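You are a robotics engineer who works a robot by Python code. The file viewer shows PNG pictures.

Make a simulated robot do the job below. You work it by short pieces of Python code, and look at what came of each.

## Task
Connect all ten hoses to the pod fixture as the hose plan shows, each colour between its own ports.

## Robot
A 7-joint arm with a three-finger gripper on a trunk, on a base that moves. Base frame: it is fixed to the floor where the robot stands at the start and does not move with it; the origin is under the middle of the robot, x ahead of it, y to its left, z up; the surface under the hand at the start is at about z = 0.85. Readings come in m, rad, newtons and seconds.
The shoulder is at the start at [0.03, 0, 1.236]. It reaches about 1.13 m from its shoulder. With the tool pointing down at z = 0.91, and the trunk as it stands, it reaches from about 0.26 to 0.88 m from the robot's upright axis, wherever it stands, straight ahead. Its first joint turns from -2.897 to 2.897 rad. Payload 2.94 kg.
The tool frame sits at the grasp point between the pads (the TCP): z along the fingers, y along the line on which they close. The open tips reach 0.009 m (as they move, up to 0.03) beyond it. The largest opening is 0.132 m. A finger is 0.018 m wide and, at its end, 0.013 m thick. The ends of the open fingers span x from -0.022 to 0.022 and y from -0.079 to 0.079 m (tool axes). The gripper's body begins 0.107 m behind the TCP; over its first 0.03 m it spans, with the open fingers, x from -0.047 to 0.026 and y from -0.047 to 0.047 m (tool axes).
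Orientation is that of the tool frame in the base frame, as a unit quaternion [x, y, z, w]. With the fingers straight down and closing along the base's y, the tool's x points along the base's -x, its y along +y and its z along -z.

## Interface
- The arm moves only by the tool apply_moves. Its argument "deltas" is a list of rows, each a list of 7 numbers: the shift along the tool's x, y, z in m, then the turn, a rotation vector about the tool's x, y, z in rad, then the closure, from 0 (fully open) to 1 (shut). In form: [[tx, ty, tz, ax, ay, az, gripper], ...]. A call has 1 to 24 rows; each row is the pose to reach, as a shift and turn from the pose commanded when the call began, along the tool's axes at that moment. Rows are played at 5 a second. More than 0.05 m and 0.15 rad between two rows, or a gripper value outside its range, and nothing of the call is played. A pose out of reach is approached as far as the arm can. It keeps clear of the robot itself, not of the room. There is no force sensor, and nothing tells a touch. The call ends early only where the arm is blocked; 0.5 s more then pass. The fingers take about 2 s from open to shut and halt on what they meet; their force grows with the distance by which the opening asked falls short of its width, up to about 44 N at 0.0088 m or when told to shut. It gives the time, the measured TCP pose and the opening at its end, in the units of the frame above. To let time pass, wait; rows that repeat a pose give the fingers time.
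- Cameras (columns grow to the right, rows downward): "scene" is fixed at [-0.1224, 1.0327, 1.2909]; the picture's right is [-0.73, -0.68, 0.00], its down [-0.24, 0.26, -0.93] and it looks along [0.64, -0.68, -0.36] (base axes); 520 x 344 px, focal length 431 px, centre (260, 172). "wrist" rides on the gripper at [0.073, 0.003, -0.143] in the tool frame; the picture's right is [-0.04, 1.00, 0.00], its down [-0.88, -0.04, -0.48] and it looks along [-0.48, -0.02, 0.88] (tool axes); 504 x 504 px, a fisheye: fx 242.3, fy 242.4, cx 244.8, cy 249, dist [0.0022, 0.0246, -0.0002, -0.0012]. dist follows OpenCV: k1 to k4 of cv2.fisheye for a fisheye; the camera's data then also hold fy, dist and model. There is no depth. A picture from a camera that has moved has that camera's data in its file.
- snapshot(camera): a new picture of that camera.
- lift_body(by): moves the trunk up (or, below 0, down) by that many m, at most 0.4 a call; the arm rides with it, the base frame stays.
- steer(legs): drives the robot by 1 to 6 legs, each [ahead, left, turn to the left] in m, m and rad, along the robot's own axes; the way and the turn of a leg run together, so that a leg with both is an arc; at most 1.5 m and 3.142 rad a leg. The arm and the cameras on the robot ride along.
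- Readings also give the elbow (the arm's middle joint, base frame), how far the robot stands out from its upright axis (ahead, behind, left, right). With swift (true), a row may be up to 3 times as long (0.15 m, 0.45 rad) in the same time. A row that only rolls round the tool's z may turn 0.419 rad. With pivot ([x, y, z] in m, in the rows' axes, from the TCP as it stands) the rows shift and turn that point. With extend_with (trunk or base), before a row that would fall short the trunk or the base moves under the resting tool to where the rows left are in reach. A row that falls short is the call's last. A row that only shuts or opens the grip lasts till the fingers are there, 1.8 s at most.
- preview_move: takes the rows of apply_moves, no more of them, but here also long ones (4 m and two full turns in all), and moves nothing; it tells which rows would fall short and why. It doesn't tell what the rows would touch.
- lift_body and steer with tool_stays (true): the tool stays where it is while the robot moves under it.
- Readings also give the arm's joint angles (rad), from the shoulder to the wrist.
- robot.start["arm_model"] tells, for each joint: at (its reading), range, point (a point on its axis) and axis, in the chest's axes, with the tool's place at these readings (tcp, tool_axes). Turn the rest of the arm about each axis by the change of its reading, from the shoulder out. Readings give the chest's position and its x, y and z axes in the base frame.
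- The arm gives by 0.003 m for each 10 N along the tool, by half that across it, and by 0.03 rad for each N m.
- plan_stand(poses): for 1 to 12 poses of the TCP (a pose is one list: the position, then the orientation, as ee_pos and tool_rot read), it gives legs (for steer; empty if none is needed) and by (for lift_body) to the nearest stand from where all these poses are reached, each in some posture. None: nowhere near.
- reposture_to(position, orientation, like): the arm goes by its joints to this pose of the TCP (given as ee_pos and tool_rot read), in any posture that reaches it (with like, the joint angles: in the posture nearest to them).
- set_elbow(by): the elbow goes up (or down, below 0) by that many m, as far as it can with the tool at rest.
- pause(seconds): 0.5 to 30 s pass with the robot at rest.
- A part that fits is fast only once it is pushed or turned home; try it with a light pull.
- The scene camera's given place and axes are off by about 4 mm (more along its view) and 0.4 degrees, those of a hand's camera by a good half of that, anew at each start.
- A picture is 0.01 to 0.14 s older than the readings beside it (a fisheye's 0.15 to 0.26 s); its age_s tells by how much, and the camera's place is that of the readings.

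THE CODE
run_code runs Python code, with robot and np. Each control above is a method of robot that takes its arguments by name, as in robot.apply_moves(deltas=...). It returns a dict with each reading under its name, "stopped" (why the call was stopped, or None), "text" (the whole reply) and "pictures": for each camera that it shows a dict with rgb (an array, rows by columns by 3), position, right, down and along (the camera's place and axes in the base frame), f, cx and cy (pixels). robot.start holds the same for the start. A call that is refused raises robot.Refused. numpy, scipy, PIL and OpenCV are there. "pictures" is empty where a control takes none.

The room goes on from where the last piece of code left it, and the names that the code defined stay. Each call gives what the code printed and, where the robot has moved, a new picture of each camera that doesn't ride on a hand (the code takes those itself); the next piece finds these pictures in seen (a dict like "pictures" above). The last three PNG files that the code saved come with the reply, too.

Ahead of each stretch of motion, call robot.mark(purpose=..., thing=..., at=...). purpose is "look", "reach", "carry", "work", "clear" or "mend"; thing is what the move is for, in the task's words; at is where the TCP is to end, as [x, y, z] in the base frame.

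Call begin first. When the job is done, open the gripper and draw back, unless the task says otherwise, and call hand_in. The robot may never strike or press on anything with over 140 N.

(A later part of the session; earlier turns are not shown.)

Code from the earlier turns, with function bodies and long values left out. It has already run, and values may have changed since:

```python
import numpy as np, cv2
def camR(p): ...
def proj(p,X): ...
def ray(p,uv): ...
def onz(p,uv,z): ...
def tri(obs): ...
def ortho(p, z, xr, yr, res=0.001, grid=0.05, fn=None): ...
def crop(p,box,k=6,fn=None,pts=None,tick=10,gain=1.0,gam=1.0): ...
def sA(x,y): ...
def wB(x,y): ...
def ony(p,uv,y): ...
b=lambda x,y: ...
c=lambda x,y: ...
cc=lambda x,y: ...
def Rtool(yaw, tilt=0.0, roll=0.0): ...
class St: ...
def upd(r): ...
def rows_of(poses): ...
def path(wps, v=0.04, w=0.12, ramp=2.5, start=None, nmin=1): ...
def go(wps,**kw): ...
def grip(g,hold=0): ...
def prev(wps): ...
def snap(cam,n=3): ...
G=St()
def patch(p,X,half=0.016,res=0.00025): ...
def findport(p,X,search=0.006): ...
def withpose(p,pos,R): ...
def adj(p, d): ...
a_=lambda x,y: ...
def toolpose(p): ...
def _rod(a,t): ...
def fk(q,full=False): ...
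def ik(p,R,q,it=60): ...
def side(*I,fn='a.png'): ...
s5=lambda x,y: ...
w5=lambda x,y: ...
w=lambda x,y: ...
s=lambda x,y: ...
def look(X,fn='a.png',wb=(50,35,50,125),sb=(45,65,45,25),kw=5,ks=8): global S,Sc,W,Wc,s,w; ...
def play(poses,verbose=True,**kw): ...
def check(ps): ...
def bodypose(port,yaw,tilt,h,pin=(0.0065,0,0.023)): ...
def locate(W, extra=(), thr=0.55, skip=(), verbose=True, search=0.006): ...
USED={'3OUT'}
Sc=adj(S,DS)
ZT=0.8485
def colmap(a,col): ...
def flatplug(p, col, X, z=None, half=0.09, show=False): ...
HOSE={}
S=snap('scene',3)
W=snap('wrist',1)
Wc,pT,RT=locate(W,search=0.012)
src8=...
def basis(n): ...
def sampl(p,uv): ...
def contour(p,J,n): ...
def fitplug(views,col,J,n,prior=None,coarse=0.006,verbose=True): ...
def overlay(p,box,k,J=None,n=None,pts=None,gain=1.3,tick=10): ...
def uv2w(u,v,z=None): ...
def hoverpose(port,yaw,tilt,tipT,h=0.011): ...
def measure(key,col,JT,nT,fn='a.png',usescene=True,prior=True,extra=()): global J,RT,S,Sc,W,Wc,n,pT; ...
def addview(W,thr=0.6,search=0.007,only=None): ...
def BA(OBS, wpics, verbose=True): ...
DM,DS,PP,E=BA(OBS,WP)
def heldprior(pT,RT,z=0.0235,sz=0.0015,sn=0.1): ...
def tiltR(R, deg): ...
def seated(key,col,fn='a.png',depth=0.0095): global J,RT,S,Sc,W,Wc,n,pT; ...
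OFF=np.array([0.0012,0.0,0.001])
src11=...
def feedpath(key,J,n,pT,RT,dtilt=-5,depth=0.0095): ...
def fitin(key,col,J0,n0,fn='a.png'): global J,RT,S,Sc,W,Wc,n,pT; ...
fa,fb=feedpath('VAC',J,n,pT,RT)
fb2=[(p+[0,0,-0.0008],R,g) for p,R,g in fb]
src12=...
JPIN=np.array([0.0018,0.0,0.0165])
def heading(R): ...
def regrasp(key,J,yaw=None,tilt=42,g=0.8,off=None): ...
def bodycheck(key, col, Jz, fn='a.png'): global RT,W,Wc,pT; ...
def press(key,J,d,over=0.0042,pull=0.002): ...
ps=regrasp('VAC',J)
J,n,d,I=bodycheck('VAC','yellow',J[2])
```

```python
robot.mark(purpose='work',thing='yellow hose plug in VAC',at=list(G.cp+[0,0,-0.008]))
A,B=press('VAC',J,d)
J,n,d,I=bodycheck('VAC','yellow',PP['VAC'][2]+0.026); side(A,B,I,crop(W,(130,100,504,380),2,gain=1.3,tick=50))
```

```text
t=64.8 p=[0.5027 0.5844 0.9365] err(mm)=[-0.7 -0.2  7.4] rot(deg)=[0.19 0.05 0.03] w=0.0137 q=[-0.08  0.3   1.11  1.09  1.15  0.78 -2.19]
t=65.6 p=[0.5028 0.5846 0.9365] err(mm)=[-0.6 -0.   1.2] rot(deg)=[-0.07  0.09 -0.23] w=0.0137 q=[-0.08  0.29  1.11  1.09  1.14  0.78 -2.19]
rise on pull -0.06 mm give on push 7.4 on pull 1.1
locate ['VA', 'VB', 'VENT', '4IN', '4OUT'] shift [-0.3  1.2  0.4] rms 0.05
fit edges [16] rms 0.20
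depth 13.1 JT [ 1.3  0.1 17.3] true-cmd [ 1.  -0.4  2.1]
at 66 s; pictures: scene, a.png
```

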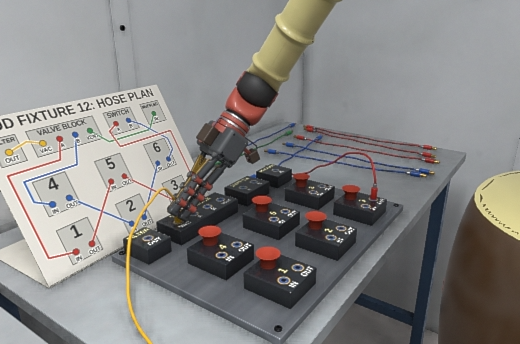

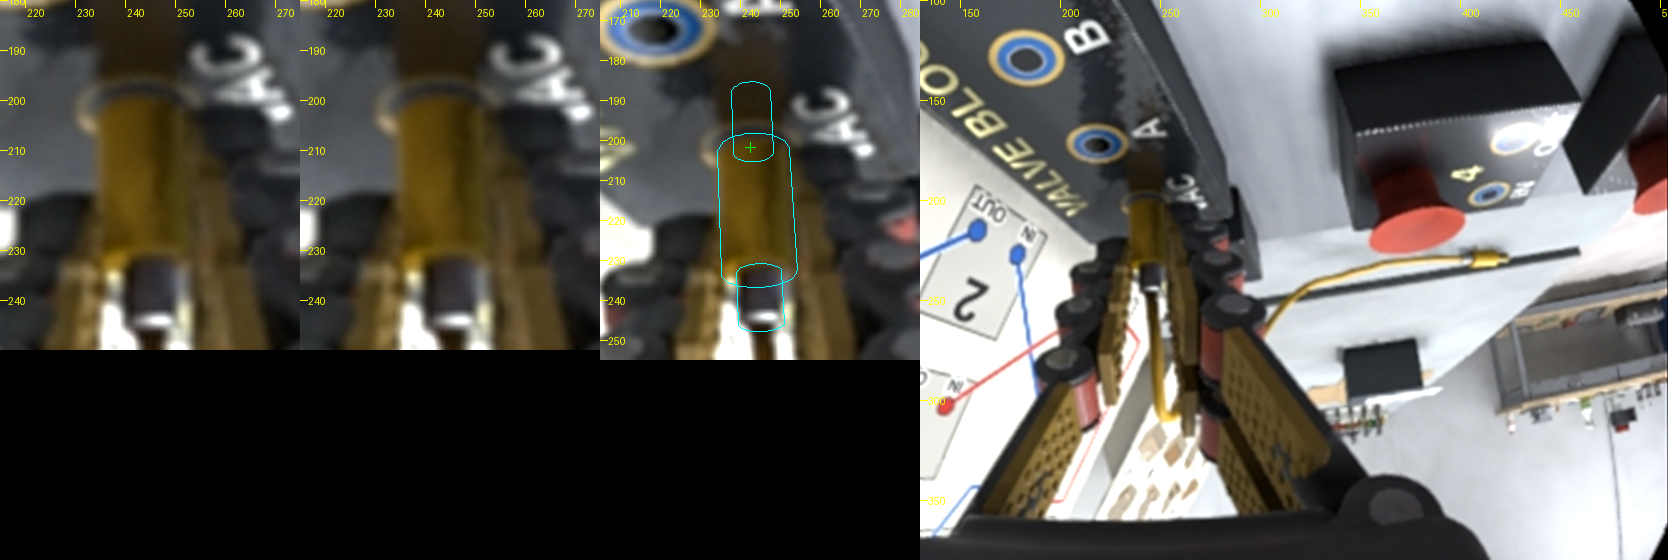

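```python
z0=pT[2]; c=G.cp+[0,0,0.0032]; play([(c,G.cR,1.0)]*2)
W=snap('wrist',3); Wc,pT,RT=locate(W,skip=('VAC',)); print('rise',(pT[2]-z0)*1000,'give',(pT[2]-G.cp[2]-OFF[2])*1000)
USED.add('VAC')
X=onz(Wc,(413,230),ZT+0.007); print(X)
for uv in [(424,229),(413,230),(400,230),(385,228),(370,229)]: print(onz(Wc,uv,ZT+0.006).round(3))
side(crop(W,(215,180,275,250),5,gain=1.6),crop(W,(330,200,460,270),5,gain=1.1))
```

```text
t=66.1 p=[0.5027 0.5848 0.9366] err(mm)=[-0.7  0.2 -1.9] rot(deg)=[-0.27 -0.07 -0.21] w=0.0137 q=[-0.08  0.28  1.11  1.1   1.14  0.78 -2.19]
locate ['VA', 'VB', 'VENT', '4IN', '4OUT'] shift [-0.  -1.6 -0.3] rms 0.06
rise 0.08316694000465308 give -2.0024815524259933
[0.26527269 0.80424078 0.8555    ]
[0.241 0.808 0.854]
[0.264 0.807 0.854]
[0.292 0.8   0.854]
[0.325 0.784 0.854]
[0.352 0.781 0.854]
at 66 s; pictures: scene, a.png
```

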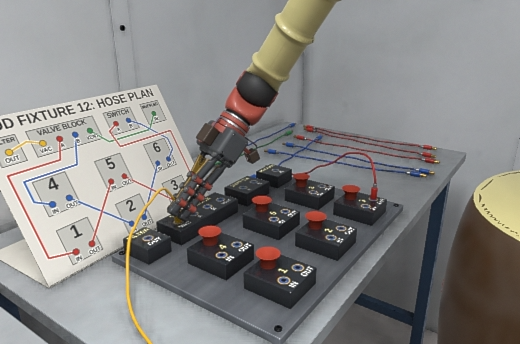

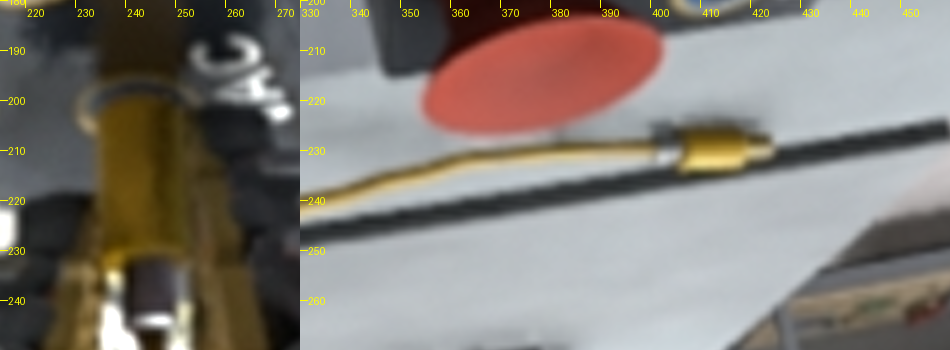

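```python
src13 = r'''
def release(back=0.03,up=0.035,g=0.8):
    c0=G.cp+[0,0,-0.002]; a=np.radians(heading(G.cR)); h=np.array([np.cos(a),np.sin(a),0])
    return [(c0,G.cR,g)]*3,(c0+h*back+[0,0,up],G.cR,g)
def run(parts):
    # parts: list of (mark or None, poses); marks fall between calls, so pieces are played one after another
    for m,ps in parts:
        if m: robot.mark(purpose=m[0],thing=m[1],at=[float(x) for x in ps[-1][0]])
        play(ps)
        if not G.ok: return False
    return True
'''
open('h13.py','w').write(src13); exec(src13)
a,w1=release()
pre=np.array([0.316,0.789,ZT+0.0288+0.045]); Rp=Rtool(165)
p1=path([w1,(w1[0]+[-0.035,-0.01,0.09],Rtool(250,36),0.8)],start=a[-1],v=0.04,ramp=1.5)
p2=path([([0.34,0.66,1.12],Rtool(205,15),0.78),(pre+[0,-0.01,0.07],Rtool(170,2),0.78),(pre,Rp,0.78)],start=p1[-1],v=0.045,w=0.14,ramp=2)
print(len(a+p1),len(p2),check(a+p1+p2))
run([(('clear','yellow hose'),a+p1),(('reach','yellow hose, free end'),p2)])
W=snap('wrist',3); Wc,pT,RT=locate(W)
r=flatplug(Wc,'yellow',(0.265,0.804)); print(r)
crop(W,(120,60,420,370),3,'a.png',gain=1.1,tick=20,pts=[proj(Wc,r['C']),proj(Wc,r['pin']+[0,0,0.004])]);
```

```text
9 15 True
t=68.5 p=[0.4631 0.5453 1.0625] err(mm)=[1. 0. 1.] rot(deg)=[-0.2   0.01  0.03] w=0.0266 q=[-0.07 -0.05  1.02  1.4   0.94  0.73 -1.87]
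t=72.1 p=[0.3162 0.7902 0.9248] err(mm)=[-0.4  0.1  1. ] rot(deg)=[-0.24 -0.08 -0.06] w=0.0288 q=[-0.79  0.46  0.63  1.4  -0.    0.65  1.06]
locate ['4IN', '4OUT', '1IN', '1OUT', '5IN'] shift [ 0.9  1.1 -0.2] rms 0.05
{'C': array([0.26888601, 0.8018667 , 0.8555    ]), 'n': array([-0.98385402,  0.17897279,  0.        ]), 'yaw': 169.69006681375012, 'pin': array([0.32092242, 0.79178824, 0.8485    ]), 'hyaw': 171.64942144148128, 'sc': 0.7604165077209473}
at 72 s; pictures: scene, a.png
```

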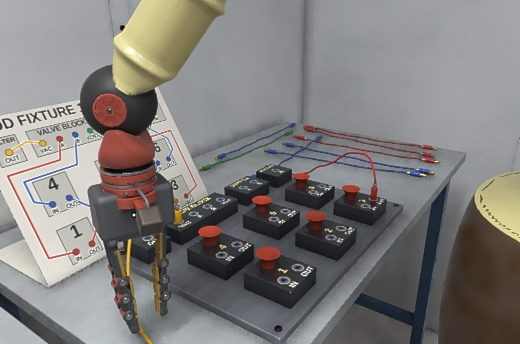

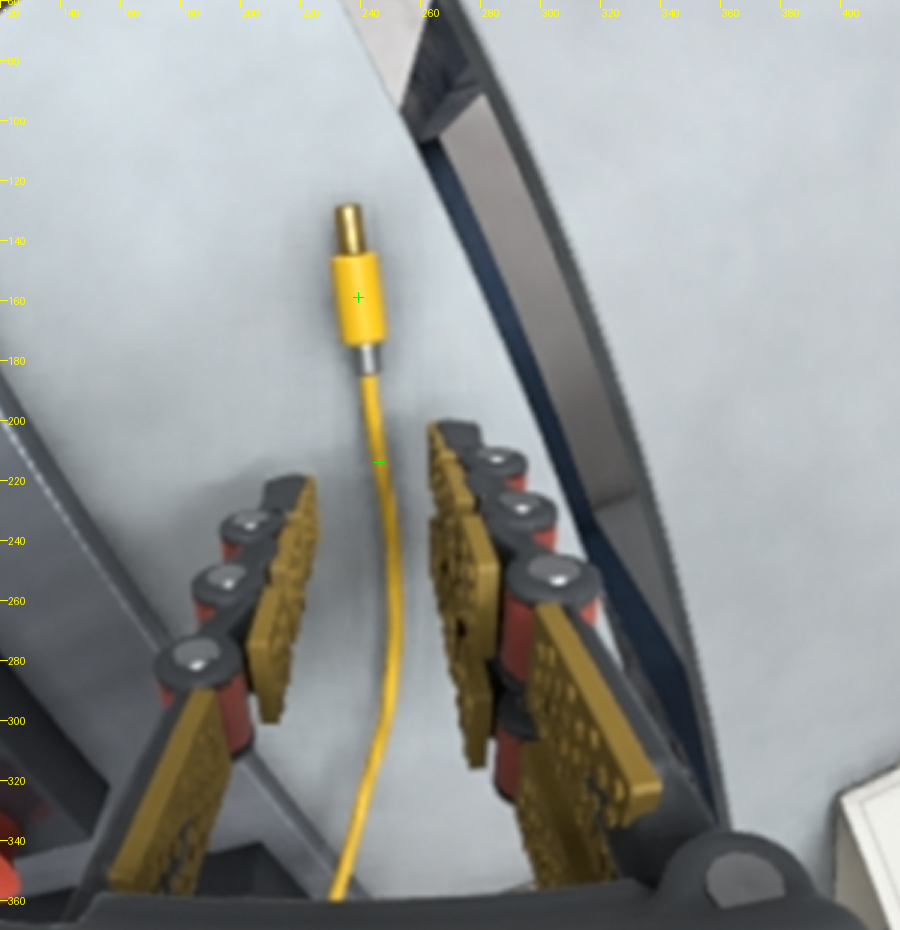

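```python
off=pT-G.cp; print(off*1000)
pk=r['pin']+[0,0,0.0294]-off; Rp=Rtool(r['hyaw'])
ps=path([(pk+[0,0,0.015],Rp,0.82),(pk,Rp,0.85)],v=0.025,ramp=1.5)+[(pk,Rp,1.0)]
robot.mark(purpose='reach',thing='yellow hose, free end',at=list(pk)); play(ps)
W=snap('wrist',2); Wc,pT,RT=locate(W)
J,n=fitplug([Wc],'yellow',pT+RT@[0.04,0,0.0225],RT@[1,0,0],heldprior(pT,RT,z=0.0225,sz=0.001,sn=0.05)); JT=RT.T@(J-pT); nT=RT.T@n; print(JT,nT,(pT-G.cp)*1000)
JT[2]=0.0235; nT[2]=0.01
ph,Rh=hoverpose(PP['FOUT'],168,63,JT+0.04*nT,h=0.009)
ps=path([(pk+[0.0,-0.003,0.06],Rtool(170,8),1),([0.385,0.745,1.04],Rtool(169,42),1),(ph+[-0.012,0.005,0.035],Rtool(168,61),1),(ph,Rh,1)],v=0.035)
print(len(ps),check(ps))
if G.w>0.002:
    robot.mark(purpose='carry',thing='yellow hose, free end',at=list(ph)); play(ps)
    measure('FOUT','yellow',JT,nT)
```

```text
[1.0880008  2.50230842 1.32483686]
t=74.0 p=[0.3196 0.7919 0.8782] err(mm)=[-0.8  1.5  0.1] rot(deg)=[-0.46  0.03 -0.14] w=0.0035 q=[-0.79  0.54  0.65  1.36 -0.01  0.59  0.94]
locate ['4IN', '4OUT'] shift [ 0.   0.8 -1.3] rms 0.06
fit edges [48] rms 0.50
[ 0.03952426 -0.00074107  0.02685896] [9.99776333e-01 1.69054471e-04 2.11483949e-02] [1.18849818 2.28169302 1.87100979]
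15 True
t=77.5 p=[0.5104 0.6695 0.9864] err(mm)=[-0.3  1.2 -0. ] rot(deg)=[-0.01 -0.19 -0.11] w=0.0035 q=[-0.75  0.22  1.2   1.19 -1.86  0.86  2.57]
locate ['FOUT', 'VA', 'VB', 'VENT'] shift [-0.5  0.4  0.3] rms 0.07
fit edges [47, 47] rms 0.34
JT [39.1 -3.6 24.4] nT [ 0.998 -0.066  0.01 ] tip-port [-1.  -3.1  9.9] lean 27.0 true-cmd [0.9 2.6 1.8]
at 78 s; pictures: scene, a.png
```

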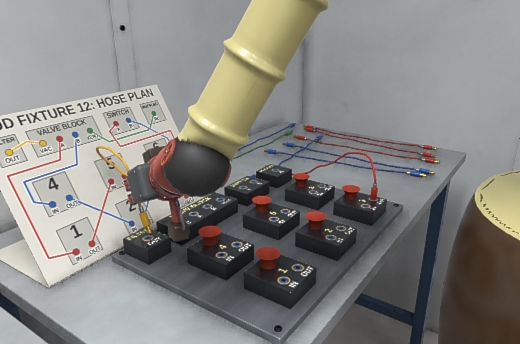

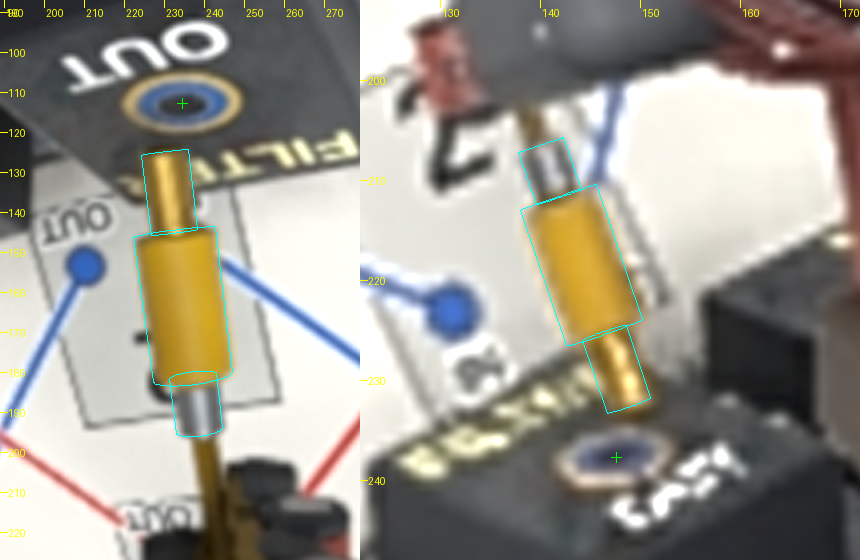

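```python
src14 = r'''
def feed(key,col,thing,dtilt=-5):
    fa,fb=feedpath(key,J,n,pT,RT,dtilt=dtilt,depth=0.009)
    if not check(fa+fb): return False
    robot.mark(purpose='work',thing=thing,at=[float(x) for x in fb[-1][0]])
    play(fa); fitin(key,col,PP[key]-0.037*n,n,fn='b.png')
    e=(J+0.04*n-PP[key])
    if np.hypot(e[0],e[1])>0.0022 or e[2]>-0.0012: print('not caught'); G.fb=fb; return False
    play([(p+[0,0,-0.0006],R,g) for p,R,g in fb]); fitin(key,col,PP[key]+[0,0,0.032],[0,0,-1])
    e=(J+0.04*n-PP[key]); return bool(e[2]<-0.005 and np.hypot(e[0],e[1])<0.002)
def press(key,J,d,over=0.0035,pull=0.002):
    port=PP[key]; Jt=np.array([port[0],port[1],J[2]]); p=G.cp+(Jt-(pT+RT@JPIN)); off=pT-G.cp; z0=p[2]+off[2]
    R=G.cR; play([(p,R,0.87),(p,R,1.0),(p,R,1.0),(p,R,1.0)]+path([(p+[0,0,-(0.014-d)-over],R,1.0)],v=0.004,ramp=1.0,start=(p,R,1.0)))
    Wb=snap('wrist',2); ca=locate(Wb,skip=(key,),verbose=False); give=ca[1][2]-G.cp[2]-off[2]
    c=G.cp+[0,0,max(give,0)+pull]; play([(G.cp+[0,0,max(give,0)*0.8],R,1.0),(c,R,1.0),(c,R,1.0)])
    Wd=snap('wrist',2); cb=locate(Wd,skip=(key,),verbose=False)
    print('travel %.1f, give on push %.1f, rise on pull %.2f, give on pull %.1f'%((z0-ca[1][2])*1000,give*1000,(cb[1]-ca[1])[2]*1000,(cb[1][2]-c[2]-off[2])*1000))
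    G.Wd=cb
    return crop(Wb,(215,180,275,250),5,gain=1.6),crop(Wd,(215,180,275,250),5,gain=1.6)
def finish(key,col,thing,yaw=None,tilt=42):
    global J,n
    ps=regrasp(key,J,yaw,tilt,off=np.r_[(pT-G.cp)[:2],OFF[2]+0.0007])
    if not check(ps): return
    robot.mark(purpose='reach',thing=thing,at=[float(x) for x in ps[-1][0]]); play(ps)
    J,n,d,I=bodycheck(key,col,J[2])
    if d<0.003 or np.linalg.norm(RT.T@(J-pT)-JPIN)>0.005: print('look first'); side(I); G.d=d; return
    robot.mark(purpose='work',thing=thing,at=[float(x) for x in G.cp+[0,0,-0.007]])
    A,B=press(key,J,d); side(I,A,B); USED.add(key)
'''
open('h14.py','w').write(src14); exec(src14)
ok=feed('FOUT','yellow','yellow hose into filter OUT'); print(ok)
```

```text
t=79.2 p=[0.5106 0.6729 0.9752] err(mm)=[-0.1  1.4  1.1] rot(deg)=[-0.13 -0.58 -0.27] w=0.0035 q=[-0.75  0.25  1.2   1.17 -1.86  0.87  2.58]
locate ['VA', 'VB', 'VENT'] shift [ 0.6  1.7 -0.4] rms 0.19
fit edges [46, 44] rms 0.29
JT [38.1 -3.3 23.5] tip-port [ 7.6 -2.6 -3.9] lean 14.9 true-cmd [1.6 2.4 1.9]
not caught
False
at 79 s; pictures: scene, b.png
```

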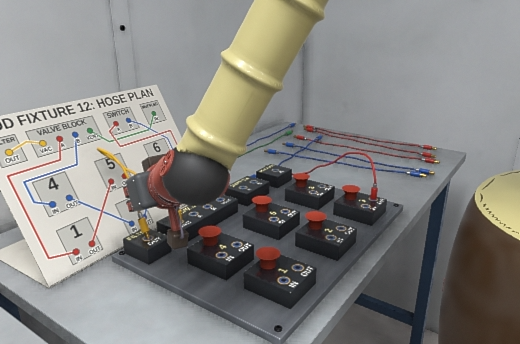

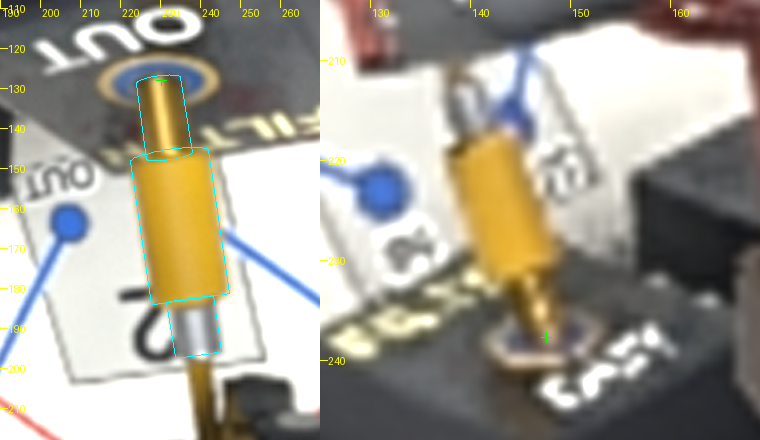

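```python
src8=src8.replace("def fitplug(views,col,J,n,prior=None,coarse=0.006,verbose=True):","def fitplug(views,col,J,n,prior=None,coarse=0.006,verbose=True,smax=1.0):").replace("wt=np.minimum(con/60,1)*good*np.where(isb,1,0.7)","wt=np.minimum(con/60,1)*good*np.where(isb,1,0.7)*(L[:,0]<smax)").replace("z=0.0244,sz=0.0015,sn=0.1","z=0.0235,sz=0.0015,sn=0.1")
open('h8.py','w').write(src8); exec(src8)
src11=src11.replace("def fitin(key,col,J0,n0,fn='a.png'):","def fitin(key,col,J0,n0,fn='a.png',smax=0.034):").replace("heldprior(pT,RT,sz=0.004,sn=0.5),coarse=0.004)","heldprior(pT,RT,sz=0.004,sn=0.5),coarse=0.004,smax=smax)")
open('h11.py','w').write(src11); exec(src11)
src12=src12.replace("pr,coarse=0.003)","pr,coarse=0.003,smax=0.028)"); open('h12.py','w').write(src12); exec(src12)
src14=src14.replace("fitin(key,col,PP[key]+[0,0,0.032],[0,0,-1])","fitin(key,col,PP[key]+[0,0,0.032],[0,0,-1],smax=0.029)"); open('h14.py','w').write(src14); exec(src14)
n0=RT@np.array([0.998,-0.066,0.03]); fitin('FOUT','yellow',PP['FOUT']-0.037*n0,n0)
```

```text
locate ['VA', 'VB', 'VENT'] shift [ 0.6  1.7 -0.4] rms 0.20
fit edges [36, 35] rms 0.28
JT [38.2 -3.3 23.2] tip-port [ 8.5 -3.  -4.1] lean 13.2 true-cmd [1.5 2.4 2. ]
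at 79 s; pictures: a.png
```

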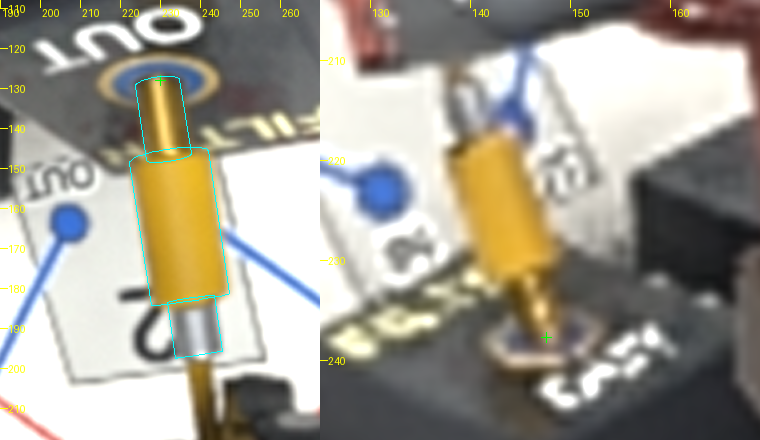

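```python
fb=G.fb; print([((p-G.cp)*1000).round(1) for p,R,g in fb])
play(fb[:2]); n0=RT@np.array([0.97,-0.04,0.2]); fitin('FOUT','yellow',PP['FOUT']-0.036*n0,n0)
u=proj(Wc,PP['FOUT']); us=proj(Sc,PP['FOUT'])
side(overlay(Wc,(u[0]-22,u[1]-15,u[0]+28,u[1]+75),7,None,n,pts=[u],gain=1.5),overlay(Sc,(us[0]-18,us[1]-33,us[0]+14,us[1]+11),14,None,n,pts=[us],gain=1.4))
```

```text
[array([-2.3,  0.1,  1.1]), array([-7.2,  0.3,  2.5]), array([-12.2,   0.5,   2.8]), array([-17. ,   0.7,   1.4]), array([-18.7,   0.7,  -0.5])]
t=80.1 p=[0.5027 0.6747 0.9781] err(mm)=[-0.8  3.   1.5] rot(deg)=[-0.12 -0.06 -0.05] w=0.0035 q=[-0.76  0.22  1.19  1.19 -1.82  0.84  2.55]
locate ['VA', 'VB', 'VENT'] shift [ 0.   0.8 -0.8] rms 0.16
fit edges [36, 35] rms 0.26
JT [37.3 -3.6 26.4] tip-port [ 4.5 -1.4 -3.6] lean 8.3 true-cmd [0.1 2.5 1.6]
at 80 s; pictures: scene, a.png
```

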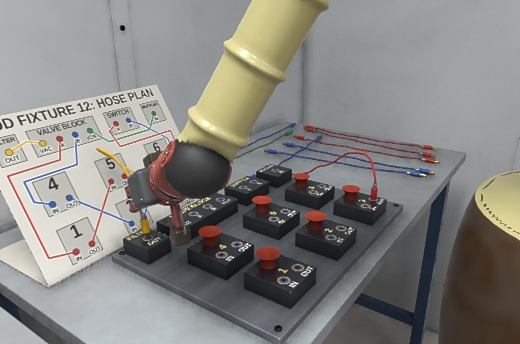

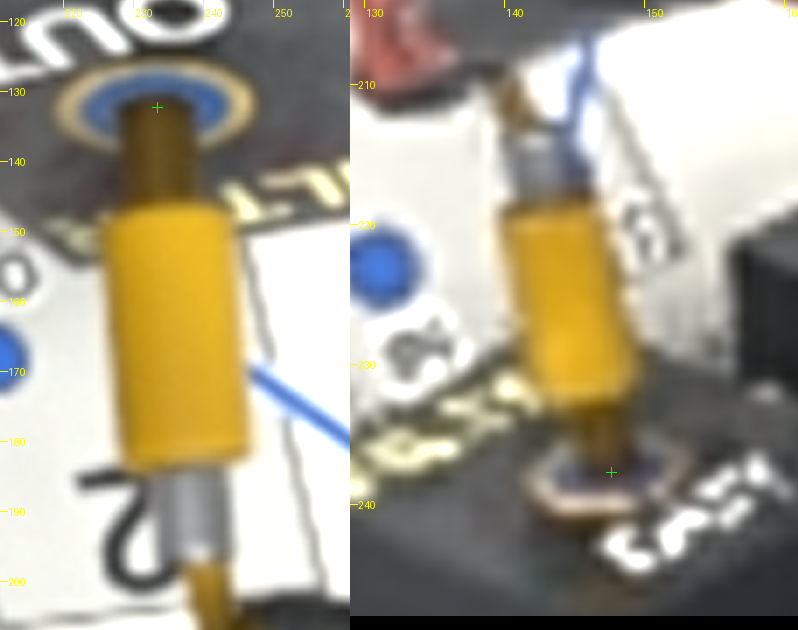

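```python
src11=src11.replace("J,n=fitplug([Wc,Sc],col,J0,n0,heldprior(pT,RT,sz=0.004,sn=0.5),coarse=0.004,smax=smax)",
"hp=heldprior(pT,RT,sz=0.004,sn=0.5); pr=lambda J,n: np.r_[hp(J,n),(J+n*(port[2]-J[2])/n[2]-port)[:2]/0.0012]\n    J,n=fitplug([Wc,Sc] if G.sc else [Wc],col,J0,n0,pr,coarse=0.004,smax=smax)")
G.sc=True
open('h11.py','w').write(src11); exec(src11)
play([(p+[0,0,-0.0006],R,g) for p,R,g in fb[2:]]); fitin('FOUT','yellow',PP['FOUT']+[0,0,0.032],[0,0,-1],smax=0.029)
```

```text
t=80.9 p=[0.4922 0.6745 0.9746] err(mm)=[0.2 2.3 1.6] rot(deg)=[-0.09 -0.22  0.28] w=0.0035 q=[-0.76  0.2   1.18  1.22 -1.79  0.8   2.52]
locate ['VA', 'VB', 'VENT'] shift [-0.4 -0.4  0.9] rms 0.08
fit edges [30, 30] rms 0.39
JT [36.8 -2.5 28. ] tip-port [ 1.1 -0.4 -6. ] lean 2.1 true-cmd [1.3 1.8 3.7]
at 81 s; pictures: scene, a.png
```

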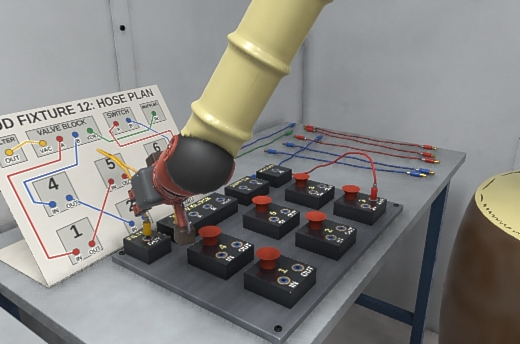

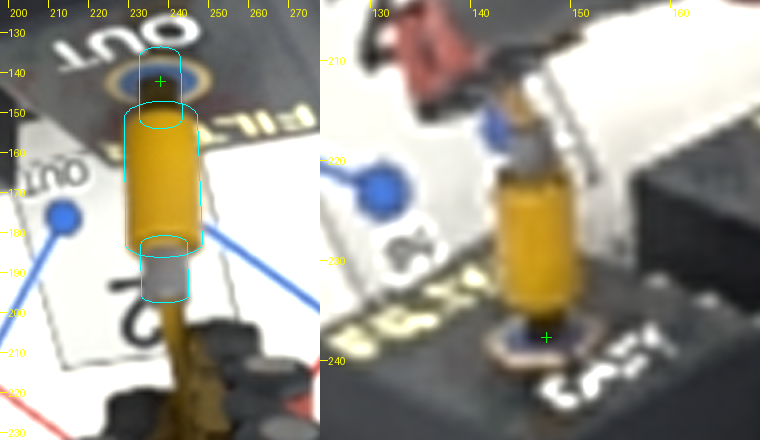

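```python
play([(G.cp+[0,0,-0.0015],G.cR,1.0)]); pT=pT+[0,0,-0.0015]; J=J+[0,0,-0.001]
finish('FOUT','yellow','yellow hose plug in filter OUT')
```

```text
t=81.6 p=[0.4917 0.674  0.9732] err(mm)=[-0.3  1.8  1.7] rot(deg)=[-0.09 -0.22  0.28] w=0.0035 q=[-0.76  0.2   1.18  1.22 -1.79  0.8   2.53]
t=83.4 p=[0.4857 0.6723 0.942 ] err(mm)=[-0.8  1.4  0.6] rot(deg)=[-0.09 -0.22 -0.33] w=0.0262 q=[-0.69  0.27  1.02  1.29 -1.5   0.56  2.24]
locate ['VA', 'VB', 'VENT', '4IN', '4OUT'] shift [-0.8  2.6 -0.7] rms 0.10
fit edges [30] rms 0.45
depth 2.6 JT [-3.   3.6 15.6] true-cmd [-0.   3.1  2.2]
look first
at 84 s; pictures: scene, a.png
```

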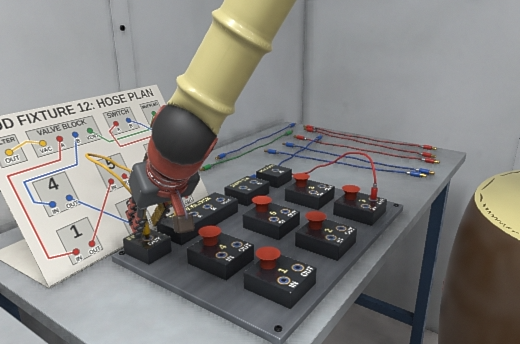

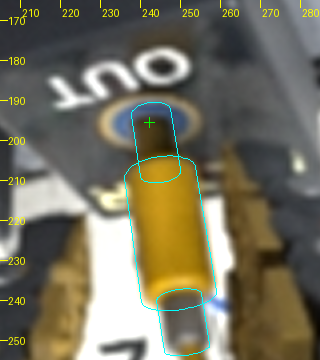

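```python
port=PP['FOUT']; S=snap('scene',4); Sc=adj(S,DS)
for views in ([Wc],[Wc,Sc]):
    pr=lambda J,n: np.r_[(J+n*(port[2]-J[2])/n[2]-port)[:2]/0.0007,n[:2]/0.3]
    J,n=fitplug(views,'yellow',J,n,pr,coarse=0,smax=0.033)
    print('JT',(RT.T@(J-pT)*1000).round(1),'nT',(RT.T@n).round(3),'n',n.round(3),'tip-port',((J+0.04*n-port)*1000).round(1))
us=proj(Sc,port)
side(overlay(Wc,(205,170,285,290),5,J,n,gain=1.4),overlay(Sc,(us[0]-18,us[1]-33,us[0]+14,us[1]+11),14,J,n,pts=[us],gain=1.4))
```

```text
fit edges [35] rms 0.27
JT [-7.7  3.7 24.7] nT [ 0.862 -0.113  0.494] n [-0.325 -0.047 -0.944] tip-port [-1.3  0.4 -4.1]
fit edges [33, 22] rms 0.28
JT [-3.2  3.7 15.5] nT [ 0.692 -0.105  0.714] n [-0.056 -0.097 -0.994] tip-port [ 0.2  0.3 -2.2]
at 84 s; pictures: a.png
```

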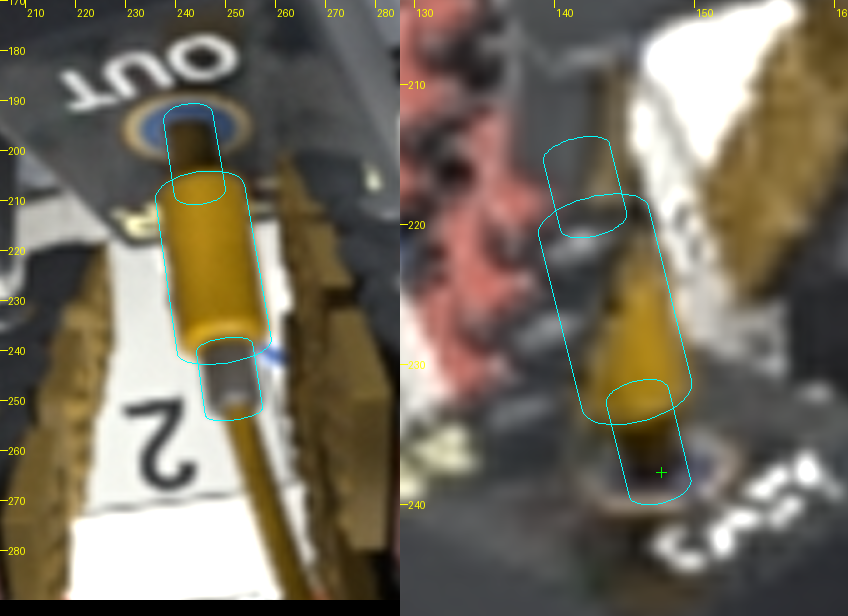

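```python
Jt=np.array([port[0],port[1],port[2]+0.037]); p=G.cp+(Jt-(pT+RT@JPIN))+G.cR@[0,0,0.001]; R=G.cR; print((p-G.cp)*1000)
robot.mark(purpose='work',thing='yellow hose plug in filter OUT',at=list(p+[0,0,-0.011]))
play([(p,R,0.86),(p,R,0.908),(p,R,0.908),(p,R,0.908),(p+[0,0,-0.002],R,0.908),(p+[0,0,-0.004],R,0.908)])
J,n,d,I=bodycheck('FOUT','yellow',port[2]+0.033); side(I)
```

```text
[ 1.99936128 -1.40324026  2.82314549]
t=85.5 p=[0.4872 0.6712 0.9432] err(mm)=[-1.3  1.7  3. ] rot(deg)=[-0.1  -0.33 -0.33] w=0.0141 q=[-0.69  0.27  1.02  1.29 -1.5   0.56  2.24]
locate ['VA', 'VB', 'VENT', '4IN', '4OUT'] shift [-1.4  0.4  1.4] rms 0.11
fit edges [26] rms 0.28
depth 3.5 JT [ 0.8 -0.3 15.5] true-cmd [-0.4  3.4  5. ]
at 86 s; pictures: scene, a.png
```

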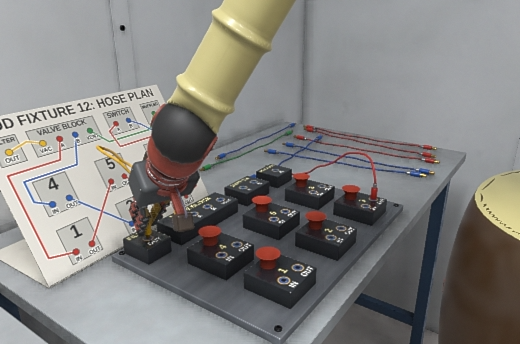

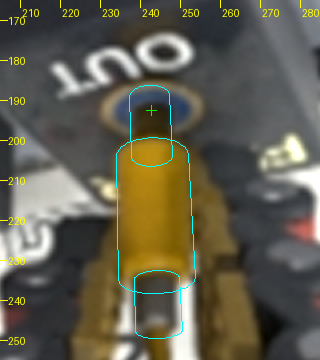

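```python
R=G.cR; p=G.cp.copy(); z0=pT[2]; offz=0.0022
play([(p,R,1.0),(p,R,1.0)]+path([(p+[0,0,-0.010],R,1.0)],v=0.004,ramp=1.0,start=(p,R,1.0)))
Wb=snap('wrist',2); ca=locate(Wb,skip=('FOUT',),verbose=False); give=ca[1][2]-G.cp[2]-offz
print('travel %.1f give %.1f'%((z0-ca[1][2])*1000,give*1000))
side(crop(Wb,(215,180,275,250),5,gain=1.6))
```

```text
t=87.6 p=[0.4892 0.673  0.9355] err(mm)=[0.7 3.5 5.3] rot(deg)=[ 0.28 -0.37 -0.06] w=0.0132 q=[-0.69  0.28  1.03  1.27 -1.52  0.55  2.26]
travel 6.1 give 6.7
at 88 s; pictures: scene, a.png
```

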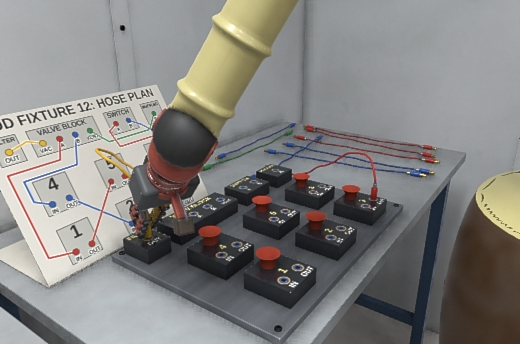

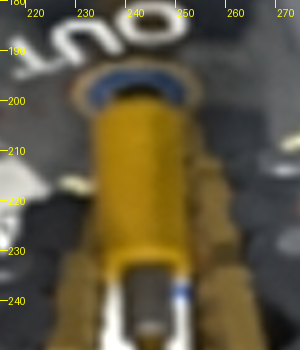

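```python
z0=ca[1][2]; play([(G.cp+[0,0,-0.002],R,1.0),(G.cp+[0,0,-0.0035],R,1.0)])
Wb=snap('wrist',2); ca=locate(Wb,skip=('FOUT',),verbose=False); give=ca[1][2]-G.cp[2]-offz
print('travel %.1f give %.1f'%((z0-ca[1][2])*1000,give*1000),(ca[1]-G.cp)*1000)
side(crop(Wb,(215,180,275,250),5,gain=1.6))
```

```text
t=88.2 p=[0.4883 0.6708 0.9325] err(mm)=[-0.2  1.3  5.8] rot(deg)=[ 0.18 -0.36 -0.1 ] w=0.0132 q=[-0.69  0.28  1.04  1.26 -1.52  0.55  2.26]
travel 3.5 give 6.7 [0.2284224  4.24550048 8.91067014]
at 88 s; pictures: scene, a.png
```

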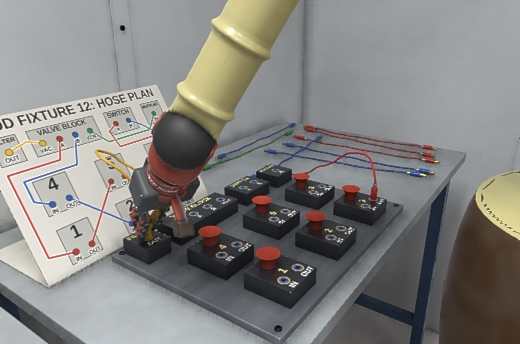

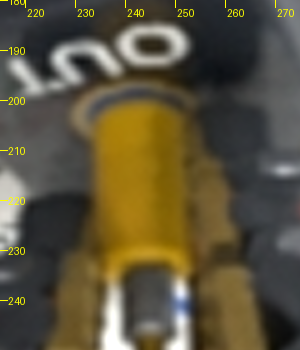

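```python
z0=ca[1][2]; play([(G.cp+[0,0,-0.0015],R,1.0)])
Wb=snap('wrist',2); ca=locate(Wb,skip=('FOUT',),verbose=False); give=ca[1][2]-G.cp[2]-offz
print('travel %.1f give %.1f'%((z0-ca[1][2])*1000,give*1000))
c=G.cp+[0,0,give+0.002]; play([(G.cp+[0,0,give*0.8],R,1.0),(c,R,1.0),(c,R,1.0)])
Wd=snap('wrist',2); cb=locate(Wd,skip=('FOUT',),verbose=False); print('rise %.2f give %.1f'%((cb[1]-ca[1])[2]*1000,(cb[1][2]-c[2]-offz)*1000))
side(crop(Wb,(215,180,275,250),5,gain=1.6),crop(Wd,(215,180,275,250),5,gain=1.6))
```

```text
t=88.6 p=[0.4882 0.6708 0.9325] err(mm)=[-0.3  1.3  7.3] rot(deg)=[ 0.33 -0.37 -0.16] w=0.0132 q=[-0.69  0.29  1.04  1.26 -1.52  0.55  2.26]
travel 1.0 give 7.2
t=89.3 p=[0.4886 0.6707 0.9325] err(mm)=[ 0.1  1.2 -1.9] rot(deg)=[ 0.32 -0.01 -0.06] w=0.0132 q=[-0.68  0.28  1.04  1.27 -1.52  0.55  2.26]
rise -0.14 give -2.1
at 89 s; pictures: scene, a.png
```

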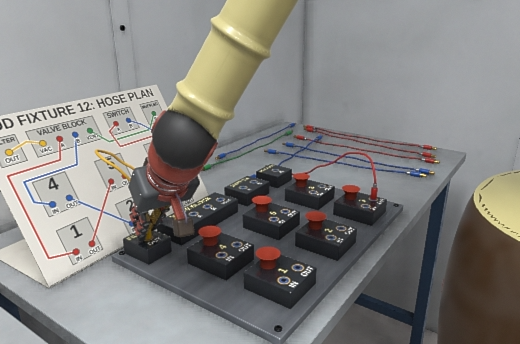

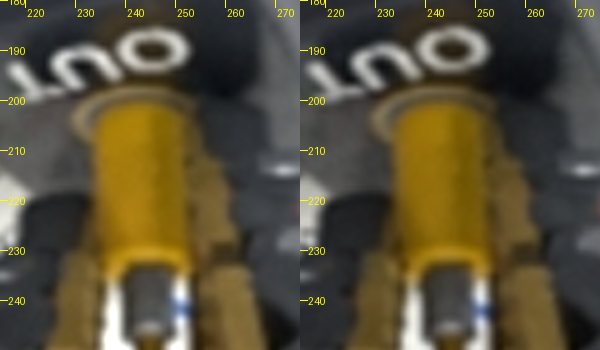

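```python
USED.add('FOUT'); LOG={'FOUT':cb}
def probe(key,yaws,tilt=62,h=0.0):
    out=[]
    for yaw in yaws:
        p,R=hoverpose(PP[key],yaw,tilt,np.array([0.079,-0.005,0.024]),h=0.0)
        a=np.radians(yaw); p=p+0.021*np.array([np.cos(a),np.sin(a),0])+[0,0,-0.002]
        via=(np.array([0.35,0.45,1.15]),Rtool(190,30),1); via2=(p+[0,0,0.1],R,1)
        t=robot.preview_move(deltas=rows_of([via,via2,(p,R,1)]))['text']
        wr=p-0.268*R[:,2]; b=np.array(G.r['robot x, y, heading'])
        out.append('%d:%s(r%.2f)'%(yaw,'ok' if 'every row' in t else ('body' if 'body' in t else 'no'),np.hypot(*(wr-b)[:2])))
    print(key,' '.join(out))
for k in ['2IN','4OUT','1OUT','1IN','4IN','5IN','VA','VB','2OUT','3IN','5OUT']: probe(k,[100,120,140,160,180,200,220,240,260,280,300])
```

```text
2IN 100:ok(r0.48) 120:ok(r0.40) 140:ok(r0.32) 160:ok(r0.24) 180:body(r0.17) 200:body(r0.16) 220:body(r0.22) 240:ok(r0.30) 260:ok(r0.38) 280:ok(r0.46) 300:ok(r0.53)
4OUT 100:ok(r0.65) 120:ok(r0.57) 140:ok(r0.49) 160:ok(r0.41) 180:ok(r0.34) 200:no(r0.30) 220:ok(r0.32) 240:ok(r0.38) 260:ok(r0.45) 280:ok(r0.54) 300:ok(r0.62)
1OUT 100:ok(r0.55) 120:ok(r0.49) 140:ok(r0.41) 160:ok(r0.32) 180:ok(r0.24) 200:body(r0.19) 220:body(r0.19) 240:ok(r0.25) 260:ok(r0.33) 280:ok(r0.42) 300:ok(r0.49)
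1IN 100:ok(r0.58) 120:ok(r0.52) 140:ok(r0.44) 160:ok(r0.36) 180:ok(r0.28) 200:ok(r0.22) 220:body(r0.20) 240:ok(r0.25) 260:ok(r0.32) 280:ok(r0.41) 300:ok(r0.49)
4IN 100:ok(r0.67) 120:ok(r0.60) 140:ok(r0.52) 160:ok(r0.44) 180:ok(r0.36) 200:ok(r0.32) 220:ok(r0.32) 240:ok(r0.37) 260:ok(r0.45) 280:ok(r0.53) 300:ok(r0.61)
5IN 100:ok(r0.59) 120:ok(r0.51) 140:ok(r0.42) 160:ok(r0.34) 180:ok(r0.29) 200:ok(r0.29) 220:ok(r0.33) 240:ok(r0.41) 260:ok(r0.49) 280:ok(r0.57) 300:ok(r0.64)
VA 100:ok(r0.75) 120:ok(r0.67) 140:ok(r0.59) 160:ok(r0.51) 180:ok(r0.45) 200:ok(r0.44) 220:ok(r0.46) 240:ok(r0.53) 260:ok(r0.61) 280:ok(r0.69) 300:ok(r0.77)
VB 100:ok(r0.73) 120:ok(r0.65) 140:ok(r0.57) 160:ok(r0.49) 180:ok(r0.44) 200:ok(r0.43) 220:ok(r0.47) 240:ok(r0.53) 260:ok(r0.62) 280:ok(r0.70) 300:ok(r0.78)
2OUT 100:ok(r0.46) 120:ok(r0.38) 140:ok(r0.29) 160:ok(r0.21) 180:body(r0.16) 200:body(r0.17) 220:ok(r0.24) 240:ok(r0.32) 260:ok(r0.40) 280:ok(r0.48) 300:ok(r0.54)
3IN 100:ok(r0.41) 120:ok(r0.33) 140:ok(r0.24) 160:body(r0.19) 180:ok(r0.19) 200:ok(r0.24) 220:body(r0.32) 240:ok(r0.41) 260:ok(r0.48) 280:ok(r0.55) 300:ok(r0.60)
5OUT 100:ok(r0.57) 120:ok(r0.49) 140:ok(r0.40) 160:ok(r0.33) 180:no(r0.29) 200:ok(r0.29) 220:ok(r0.35) 240:ok(r0.42) 260:ok(r0.51) 280:ok(r0.59) 300:ok(r0.66)
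at 89 s; pictures: scene
```

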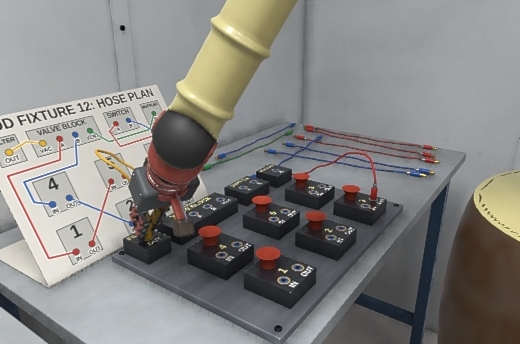

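```python
src15 = r'''
def topick(pin,yaw,thing0,thing1,vias,back=0.03,up=0.035,z=0.8768,g=0.82):
    a,w1=release(back,up); pk=np.array([pin[0]-0.0008,pin[1]-0.001,z]); Rp=Rtool(yaw)
    ps=path([w1]+[(p,R,0.8) for p,R in vias]+[(pk+[0,0,0.05],Rp,g),(pk,Rp,g)],start=a[-1],v=0.046,w=0.14,ramp=2)
    k=max(4,len(ps)-24) if len(ps)+3>24 else 0
    if not check(a+ps): return
    if k:
        k=max(k,6); p1=path([w1,(vias[0][0],vias[0][1],0.8)],start=a[-1],v=0.046,w=0.14,ramp=1.5)
        p2=path([(p,R,0.8) for p,R in vias[1:]]+[(pk+[0,0,0.05],Rp,g),(pk,Rp,g)],start=p1[-1],v=0.046,w=0.14,ramp=2)
        run([(('clear',thing0),a+p1),(('reach',thing1),p2)])
    else:
        run([(('clear',thing0),a[:2]),(('reach',thing1),a[2:]+ps)])
def pickcheck(col,fn='a.png'):
    global W,Wc,pT,RT
    W=snap('wrist',2); Wc,pT,RT=locate(W,verbose=False)
    r=flatplug(Wc,col,(pT+RT@[0.052,0,0.023])[:2]); print('pin in hand',(RT.T@(r['pin']-pT)*1000).round(1),'body',(RT.T@(r['C']-pT)*1000).round(1),'yaw',round(r['hyaw'],1),'true-cmd',((pT-G.cp)*1000).round(1))
    crop(W,(180,110,310,290),3,fn,gain=1.3,tick=20); return r
'''
open('h15.py','w').write(src15); exec(src15)
hz=HOSE['b1']
topick(hz['pin'],196,'yellow hose','blue hose 1',[(np.array([0.42,0.665,1.05]),Rtool(172,32)),(np.array([0.37,0.25,1.09]),Rtool(188,8)),(np.array([0.367,0.0,1.02]),Rtool(195,1))])
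r=pickcheck('blue')
```

```text
preview 24 would fall short: row 1, 2, 3 (row 1: joint 5 at its end (1 is at the shoulder); short by 0.155 m and 0.192 rad; another posture of the arm reaches the last pose; with extend_with the robot looks for a place from which the rows are in reach)
pin in hand [125.4   2.7   1.4] body [83.4 20.1 29.5] yaw 12.8 true-cmd [0.5 4.2 0.1]
at 89 s; pictures: scene, a.png
```

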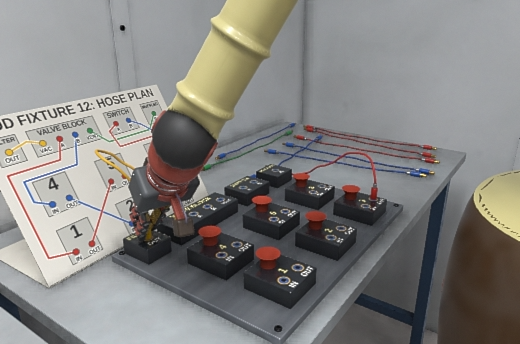

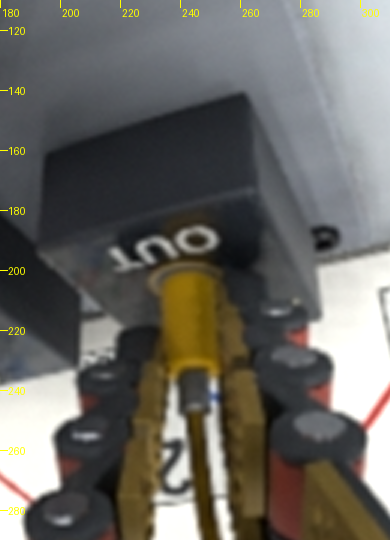

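```python
src16 = r'''
def check(ps):
    idx=np.unique(np.round(np.linspace(0,len(ps)-1,min(24,len(ps)))).astype(int))
    t=robot.preview_move(deltas=rows_of([ps[i] for i in idx]))['text']
    if 'every row is in reach' not in t: print('preview',t); return False
    return True
'''
open('h16.py','w').write(src16); exec(src16)
topick(hz['pin'],196,'yellow hose','blue hose 1',[(np.array([0.42,0.665,1.05]),Rtool(172,32)),(np.array([0.37,0.25,1.09]),Rtool(188,8)),(np.array([0.367,0.0,1.02]),Rtool(195,1))])
r=pickcheck('blue')
```

```text
t=91.5 p=[0.4176 0.6679 1.0517] err(mm)=[-3.   1.8  0.2] rot(deg)=[-0.18 -0.13 -0.16] w=0.0268 q=[-0.7   0.08  0.74  1.64 -1.01  0.49  1.71]
t=96.8 p=[ 0.3657 -0.0504  0.8804] err(mm)=[-2.3 -1.1  2.1] rot(deg)=[ 0.03 -0.23  0.1 ] w=0.0238 q=[ 0.71  0.71  0.35  1.5   0.01  0.57 -1.  ]
pin in hand [-2.4  1.2 31.4] body [50.6  1.1 24.4] yaw -165.3 true-cmd [-1.9 -0.3  3.1]
at 97 s; pictures: scene, a.png
```

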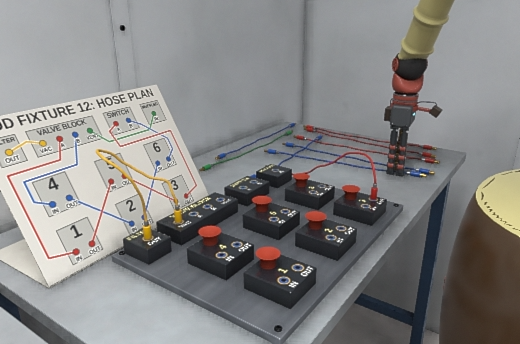

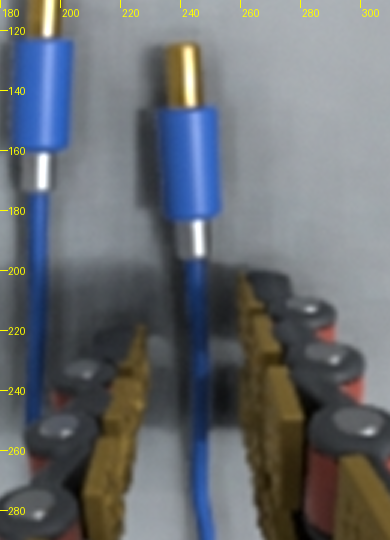

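```python
src17 = r'''
def pinch(r,zt=0.0293):
    d=r['pin']-(pT+RT@[0,0,zt]); p=G.cp+d
    play([(p,G.cR,0.87),(p,G.cR,1.0)])
    return G.w>0.002
def inhand(col):
    global W,Wc,pT,RT,JT,nT
    W=snap('wrist',1); Wc,pT,RT=locate(W,verbose=False)
    J,n=fitplug([Wc],col,pT+RT@[0.04,0,0.0235],RT@[1,0,0],heldprior(pT,RT,sz=0.0003,sn=0.02),verbose=False); JT=RT.T@(J-pT); nT=RT.T@n
    print('in hand',(JT*1000).round(1),nT.round(3))
def droop(JT,nT):  # the front finger pushes the plug a little sideways once it hangs free
    return JT*[1,0,1]+[0,-0.0033,0],np.array([0.995,-0.09,0.01])
'''
open('h17.py','w').write(src17); exec(src17)
if pinch(r):
    inhand('blue'); JT,nT=droop(JT,nT); c0=G.cp.copy()
    OFF=np.array([0.0,0.001,0.0015])
    ph,Rh=hoverpose(PP['2IN'],258,63,JT+0.04*nT,h=0.009); L=uv2w(-520,70)
    p1=path([(c0+[0.004,0,0.05],Rtool(196,3),1),([0.45,-0.02,1.11],Rtool(212,25),1),([0.52,0.06,1.30],Rtool(245,50),1),([0.47,0.30,1.34],Rtool(262,55),1),([L[0]+0.06,L[1]-0.2,1.33],Rtool(268,55),1),([L[0],L[1]-0.085,1.27],Rtool(270,55),1),([L[0],L[1]-0.085,1.20],Rtool(270,55),1),([0.265,0.57,1.10],Rtool(264,59),1),(ph+[0,0.01,0.04],Rtool(259,63),1),(ph,Rh,1)],v=0.044,ramp=4.6)
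    print(len(p1),check(p1),L)
    if check(p1):
        robot.mark(purpose='carry',thing='blue hose 1',at=list(ph)); play(p1)
        measure('2IN','blue',JT,nT)
```

```text
t=98.0 p=[ 0.3671 -0.0471  0.8782] err(mm)=[-2.9  0.5  2. ] rot(deg)=[ 0.02 -0.11 -0.02] w=0.0037 q=[ 0.71  0.72  0.35  1.49  0.01  0.57 -1.  ]
in hand [41.2 -1.2 23.6] [ 0.998 -0.052  0.028]
42 True [0.2783096  0.76512571 0.89520051]
t=109.2 p=[0.2482 0.4599 0.9874] err(mm)=[-1.7  2.1  0.2] rot(deg)=[-0.11 -0.18 -0.11] w=0.0037 q=[ 0.41  0.11  1.    1.91  1.32  1.13 -3.02]
locate ['1OUT', '5IN', '5OUT', '2IN', '2OUT'] shift [-0.6 -1.1 -0.5] rms 0.06
fit edges [46, 27] rms 0.35
JT [41.  -4.1 22.2] nT [ 0.982 -0.144 -0.123] tip-port [ 1.  -6.1 12.3] lean 35.2 true-cmd [-0.9  1.4  1.1]
at 109 s; pictures: scene, a.png
```

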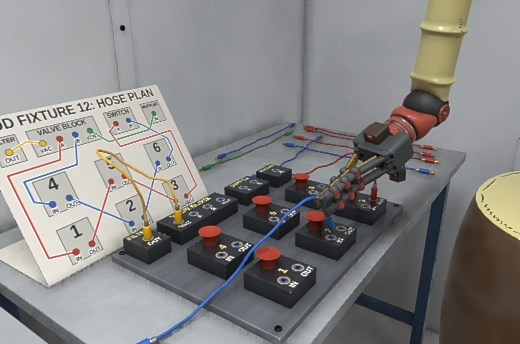

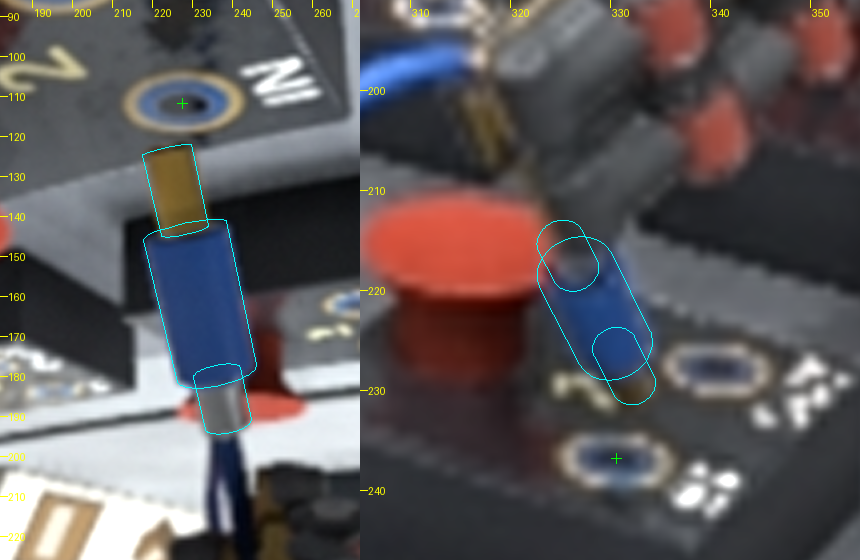

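```python
port=PP['2IN']; us=proj(Sc,port); S=snap('scene',10); Sc=adj(S,DS)
J2,n2=fitplug([Wc,Sc],'blue',pT+RT@[0.041,-0.004,0.0235],RT@[0.99,-0.14,0],heldprior(pT,RT),coarse=0); print((RT.T@(J2-pT)*1000).round(1),(RT.T@n2).round(3),((J2+0.04*n2-port)*1000).round(1))
J3,n3=fitplug([Wc],'blue',pT+RT@[0.041,-0.004,0.0235],RT@[0.99,-0.14,0],heldprior(pT,RT,sz=0.0002,sn=0.005),coarse=0); print((RT.T@(J3-pT)*1000).round(1),(RT.T@n3).round(3),((J3+0.04*n3-port)*1000).round(1))
bx=(us[0]-14,us[1]-28,us[0]+12,us[1]+5)
side(overlay(Sc,bx,18,None,n,gain=2.2),overlay(Sc,bx,18,J2,n2,gain=2.2),overlay(Sc,bx,18,J3,n3,gain=2.2))
```

```text
fit edges [46, 34] rms 0.34
[41.  -4.1 21.4] [ 0.988 -0.15  -0.018] [ 1.8 -3.3 10.5]
fit edges [48] rms 0.44
[40.6 -4.2 23.5] [ 0.988 -0.151  0.02 ] [ 2.7 -0.   9.2]
at 109 s; pictures: a.png
```

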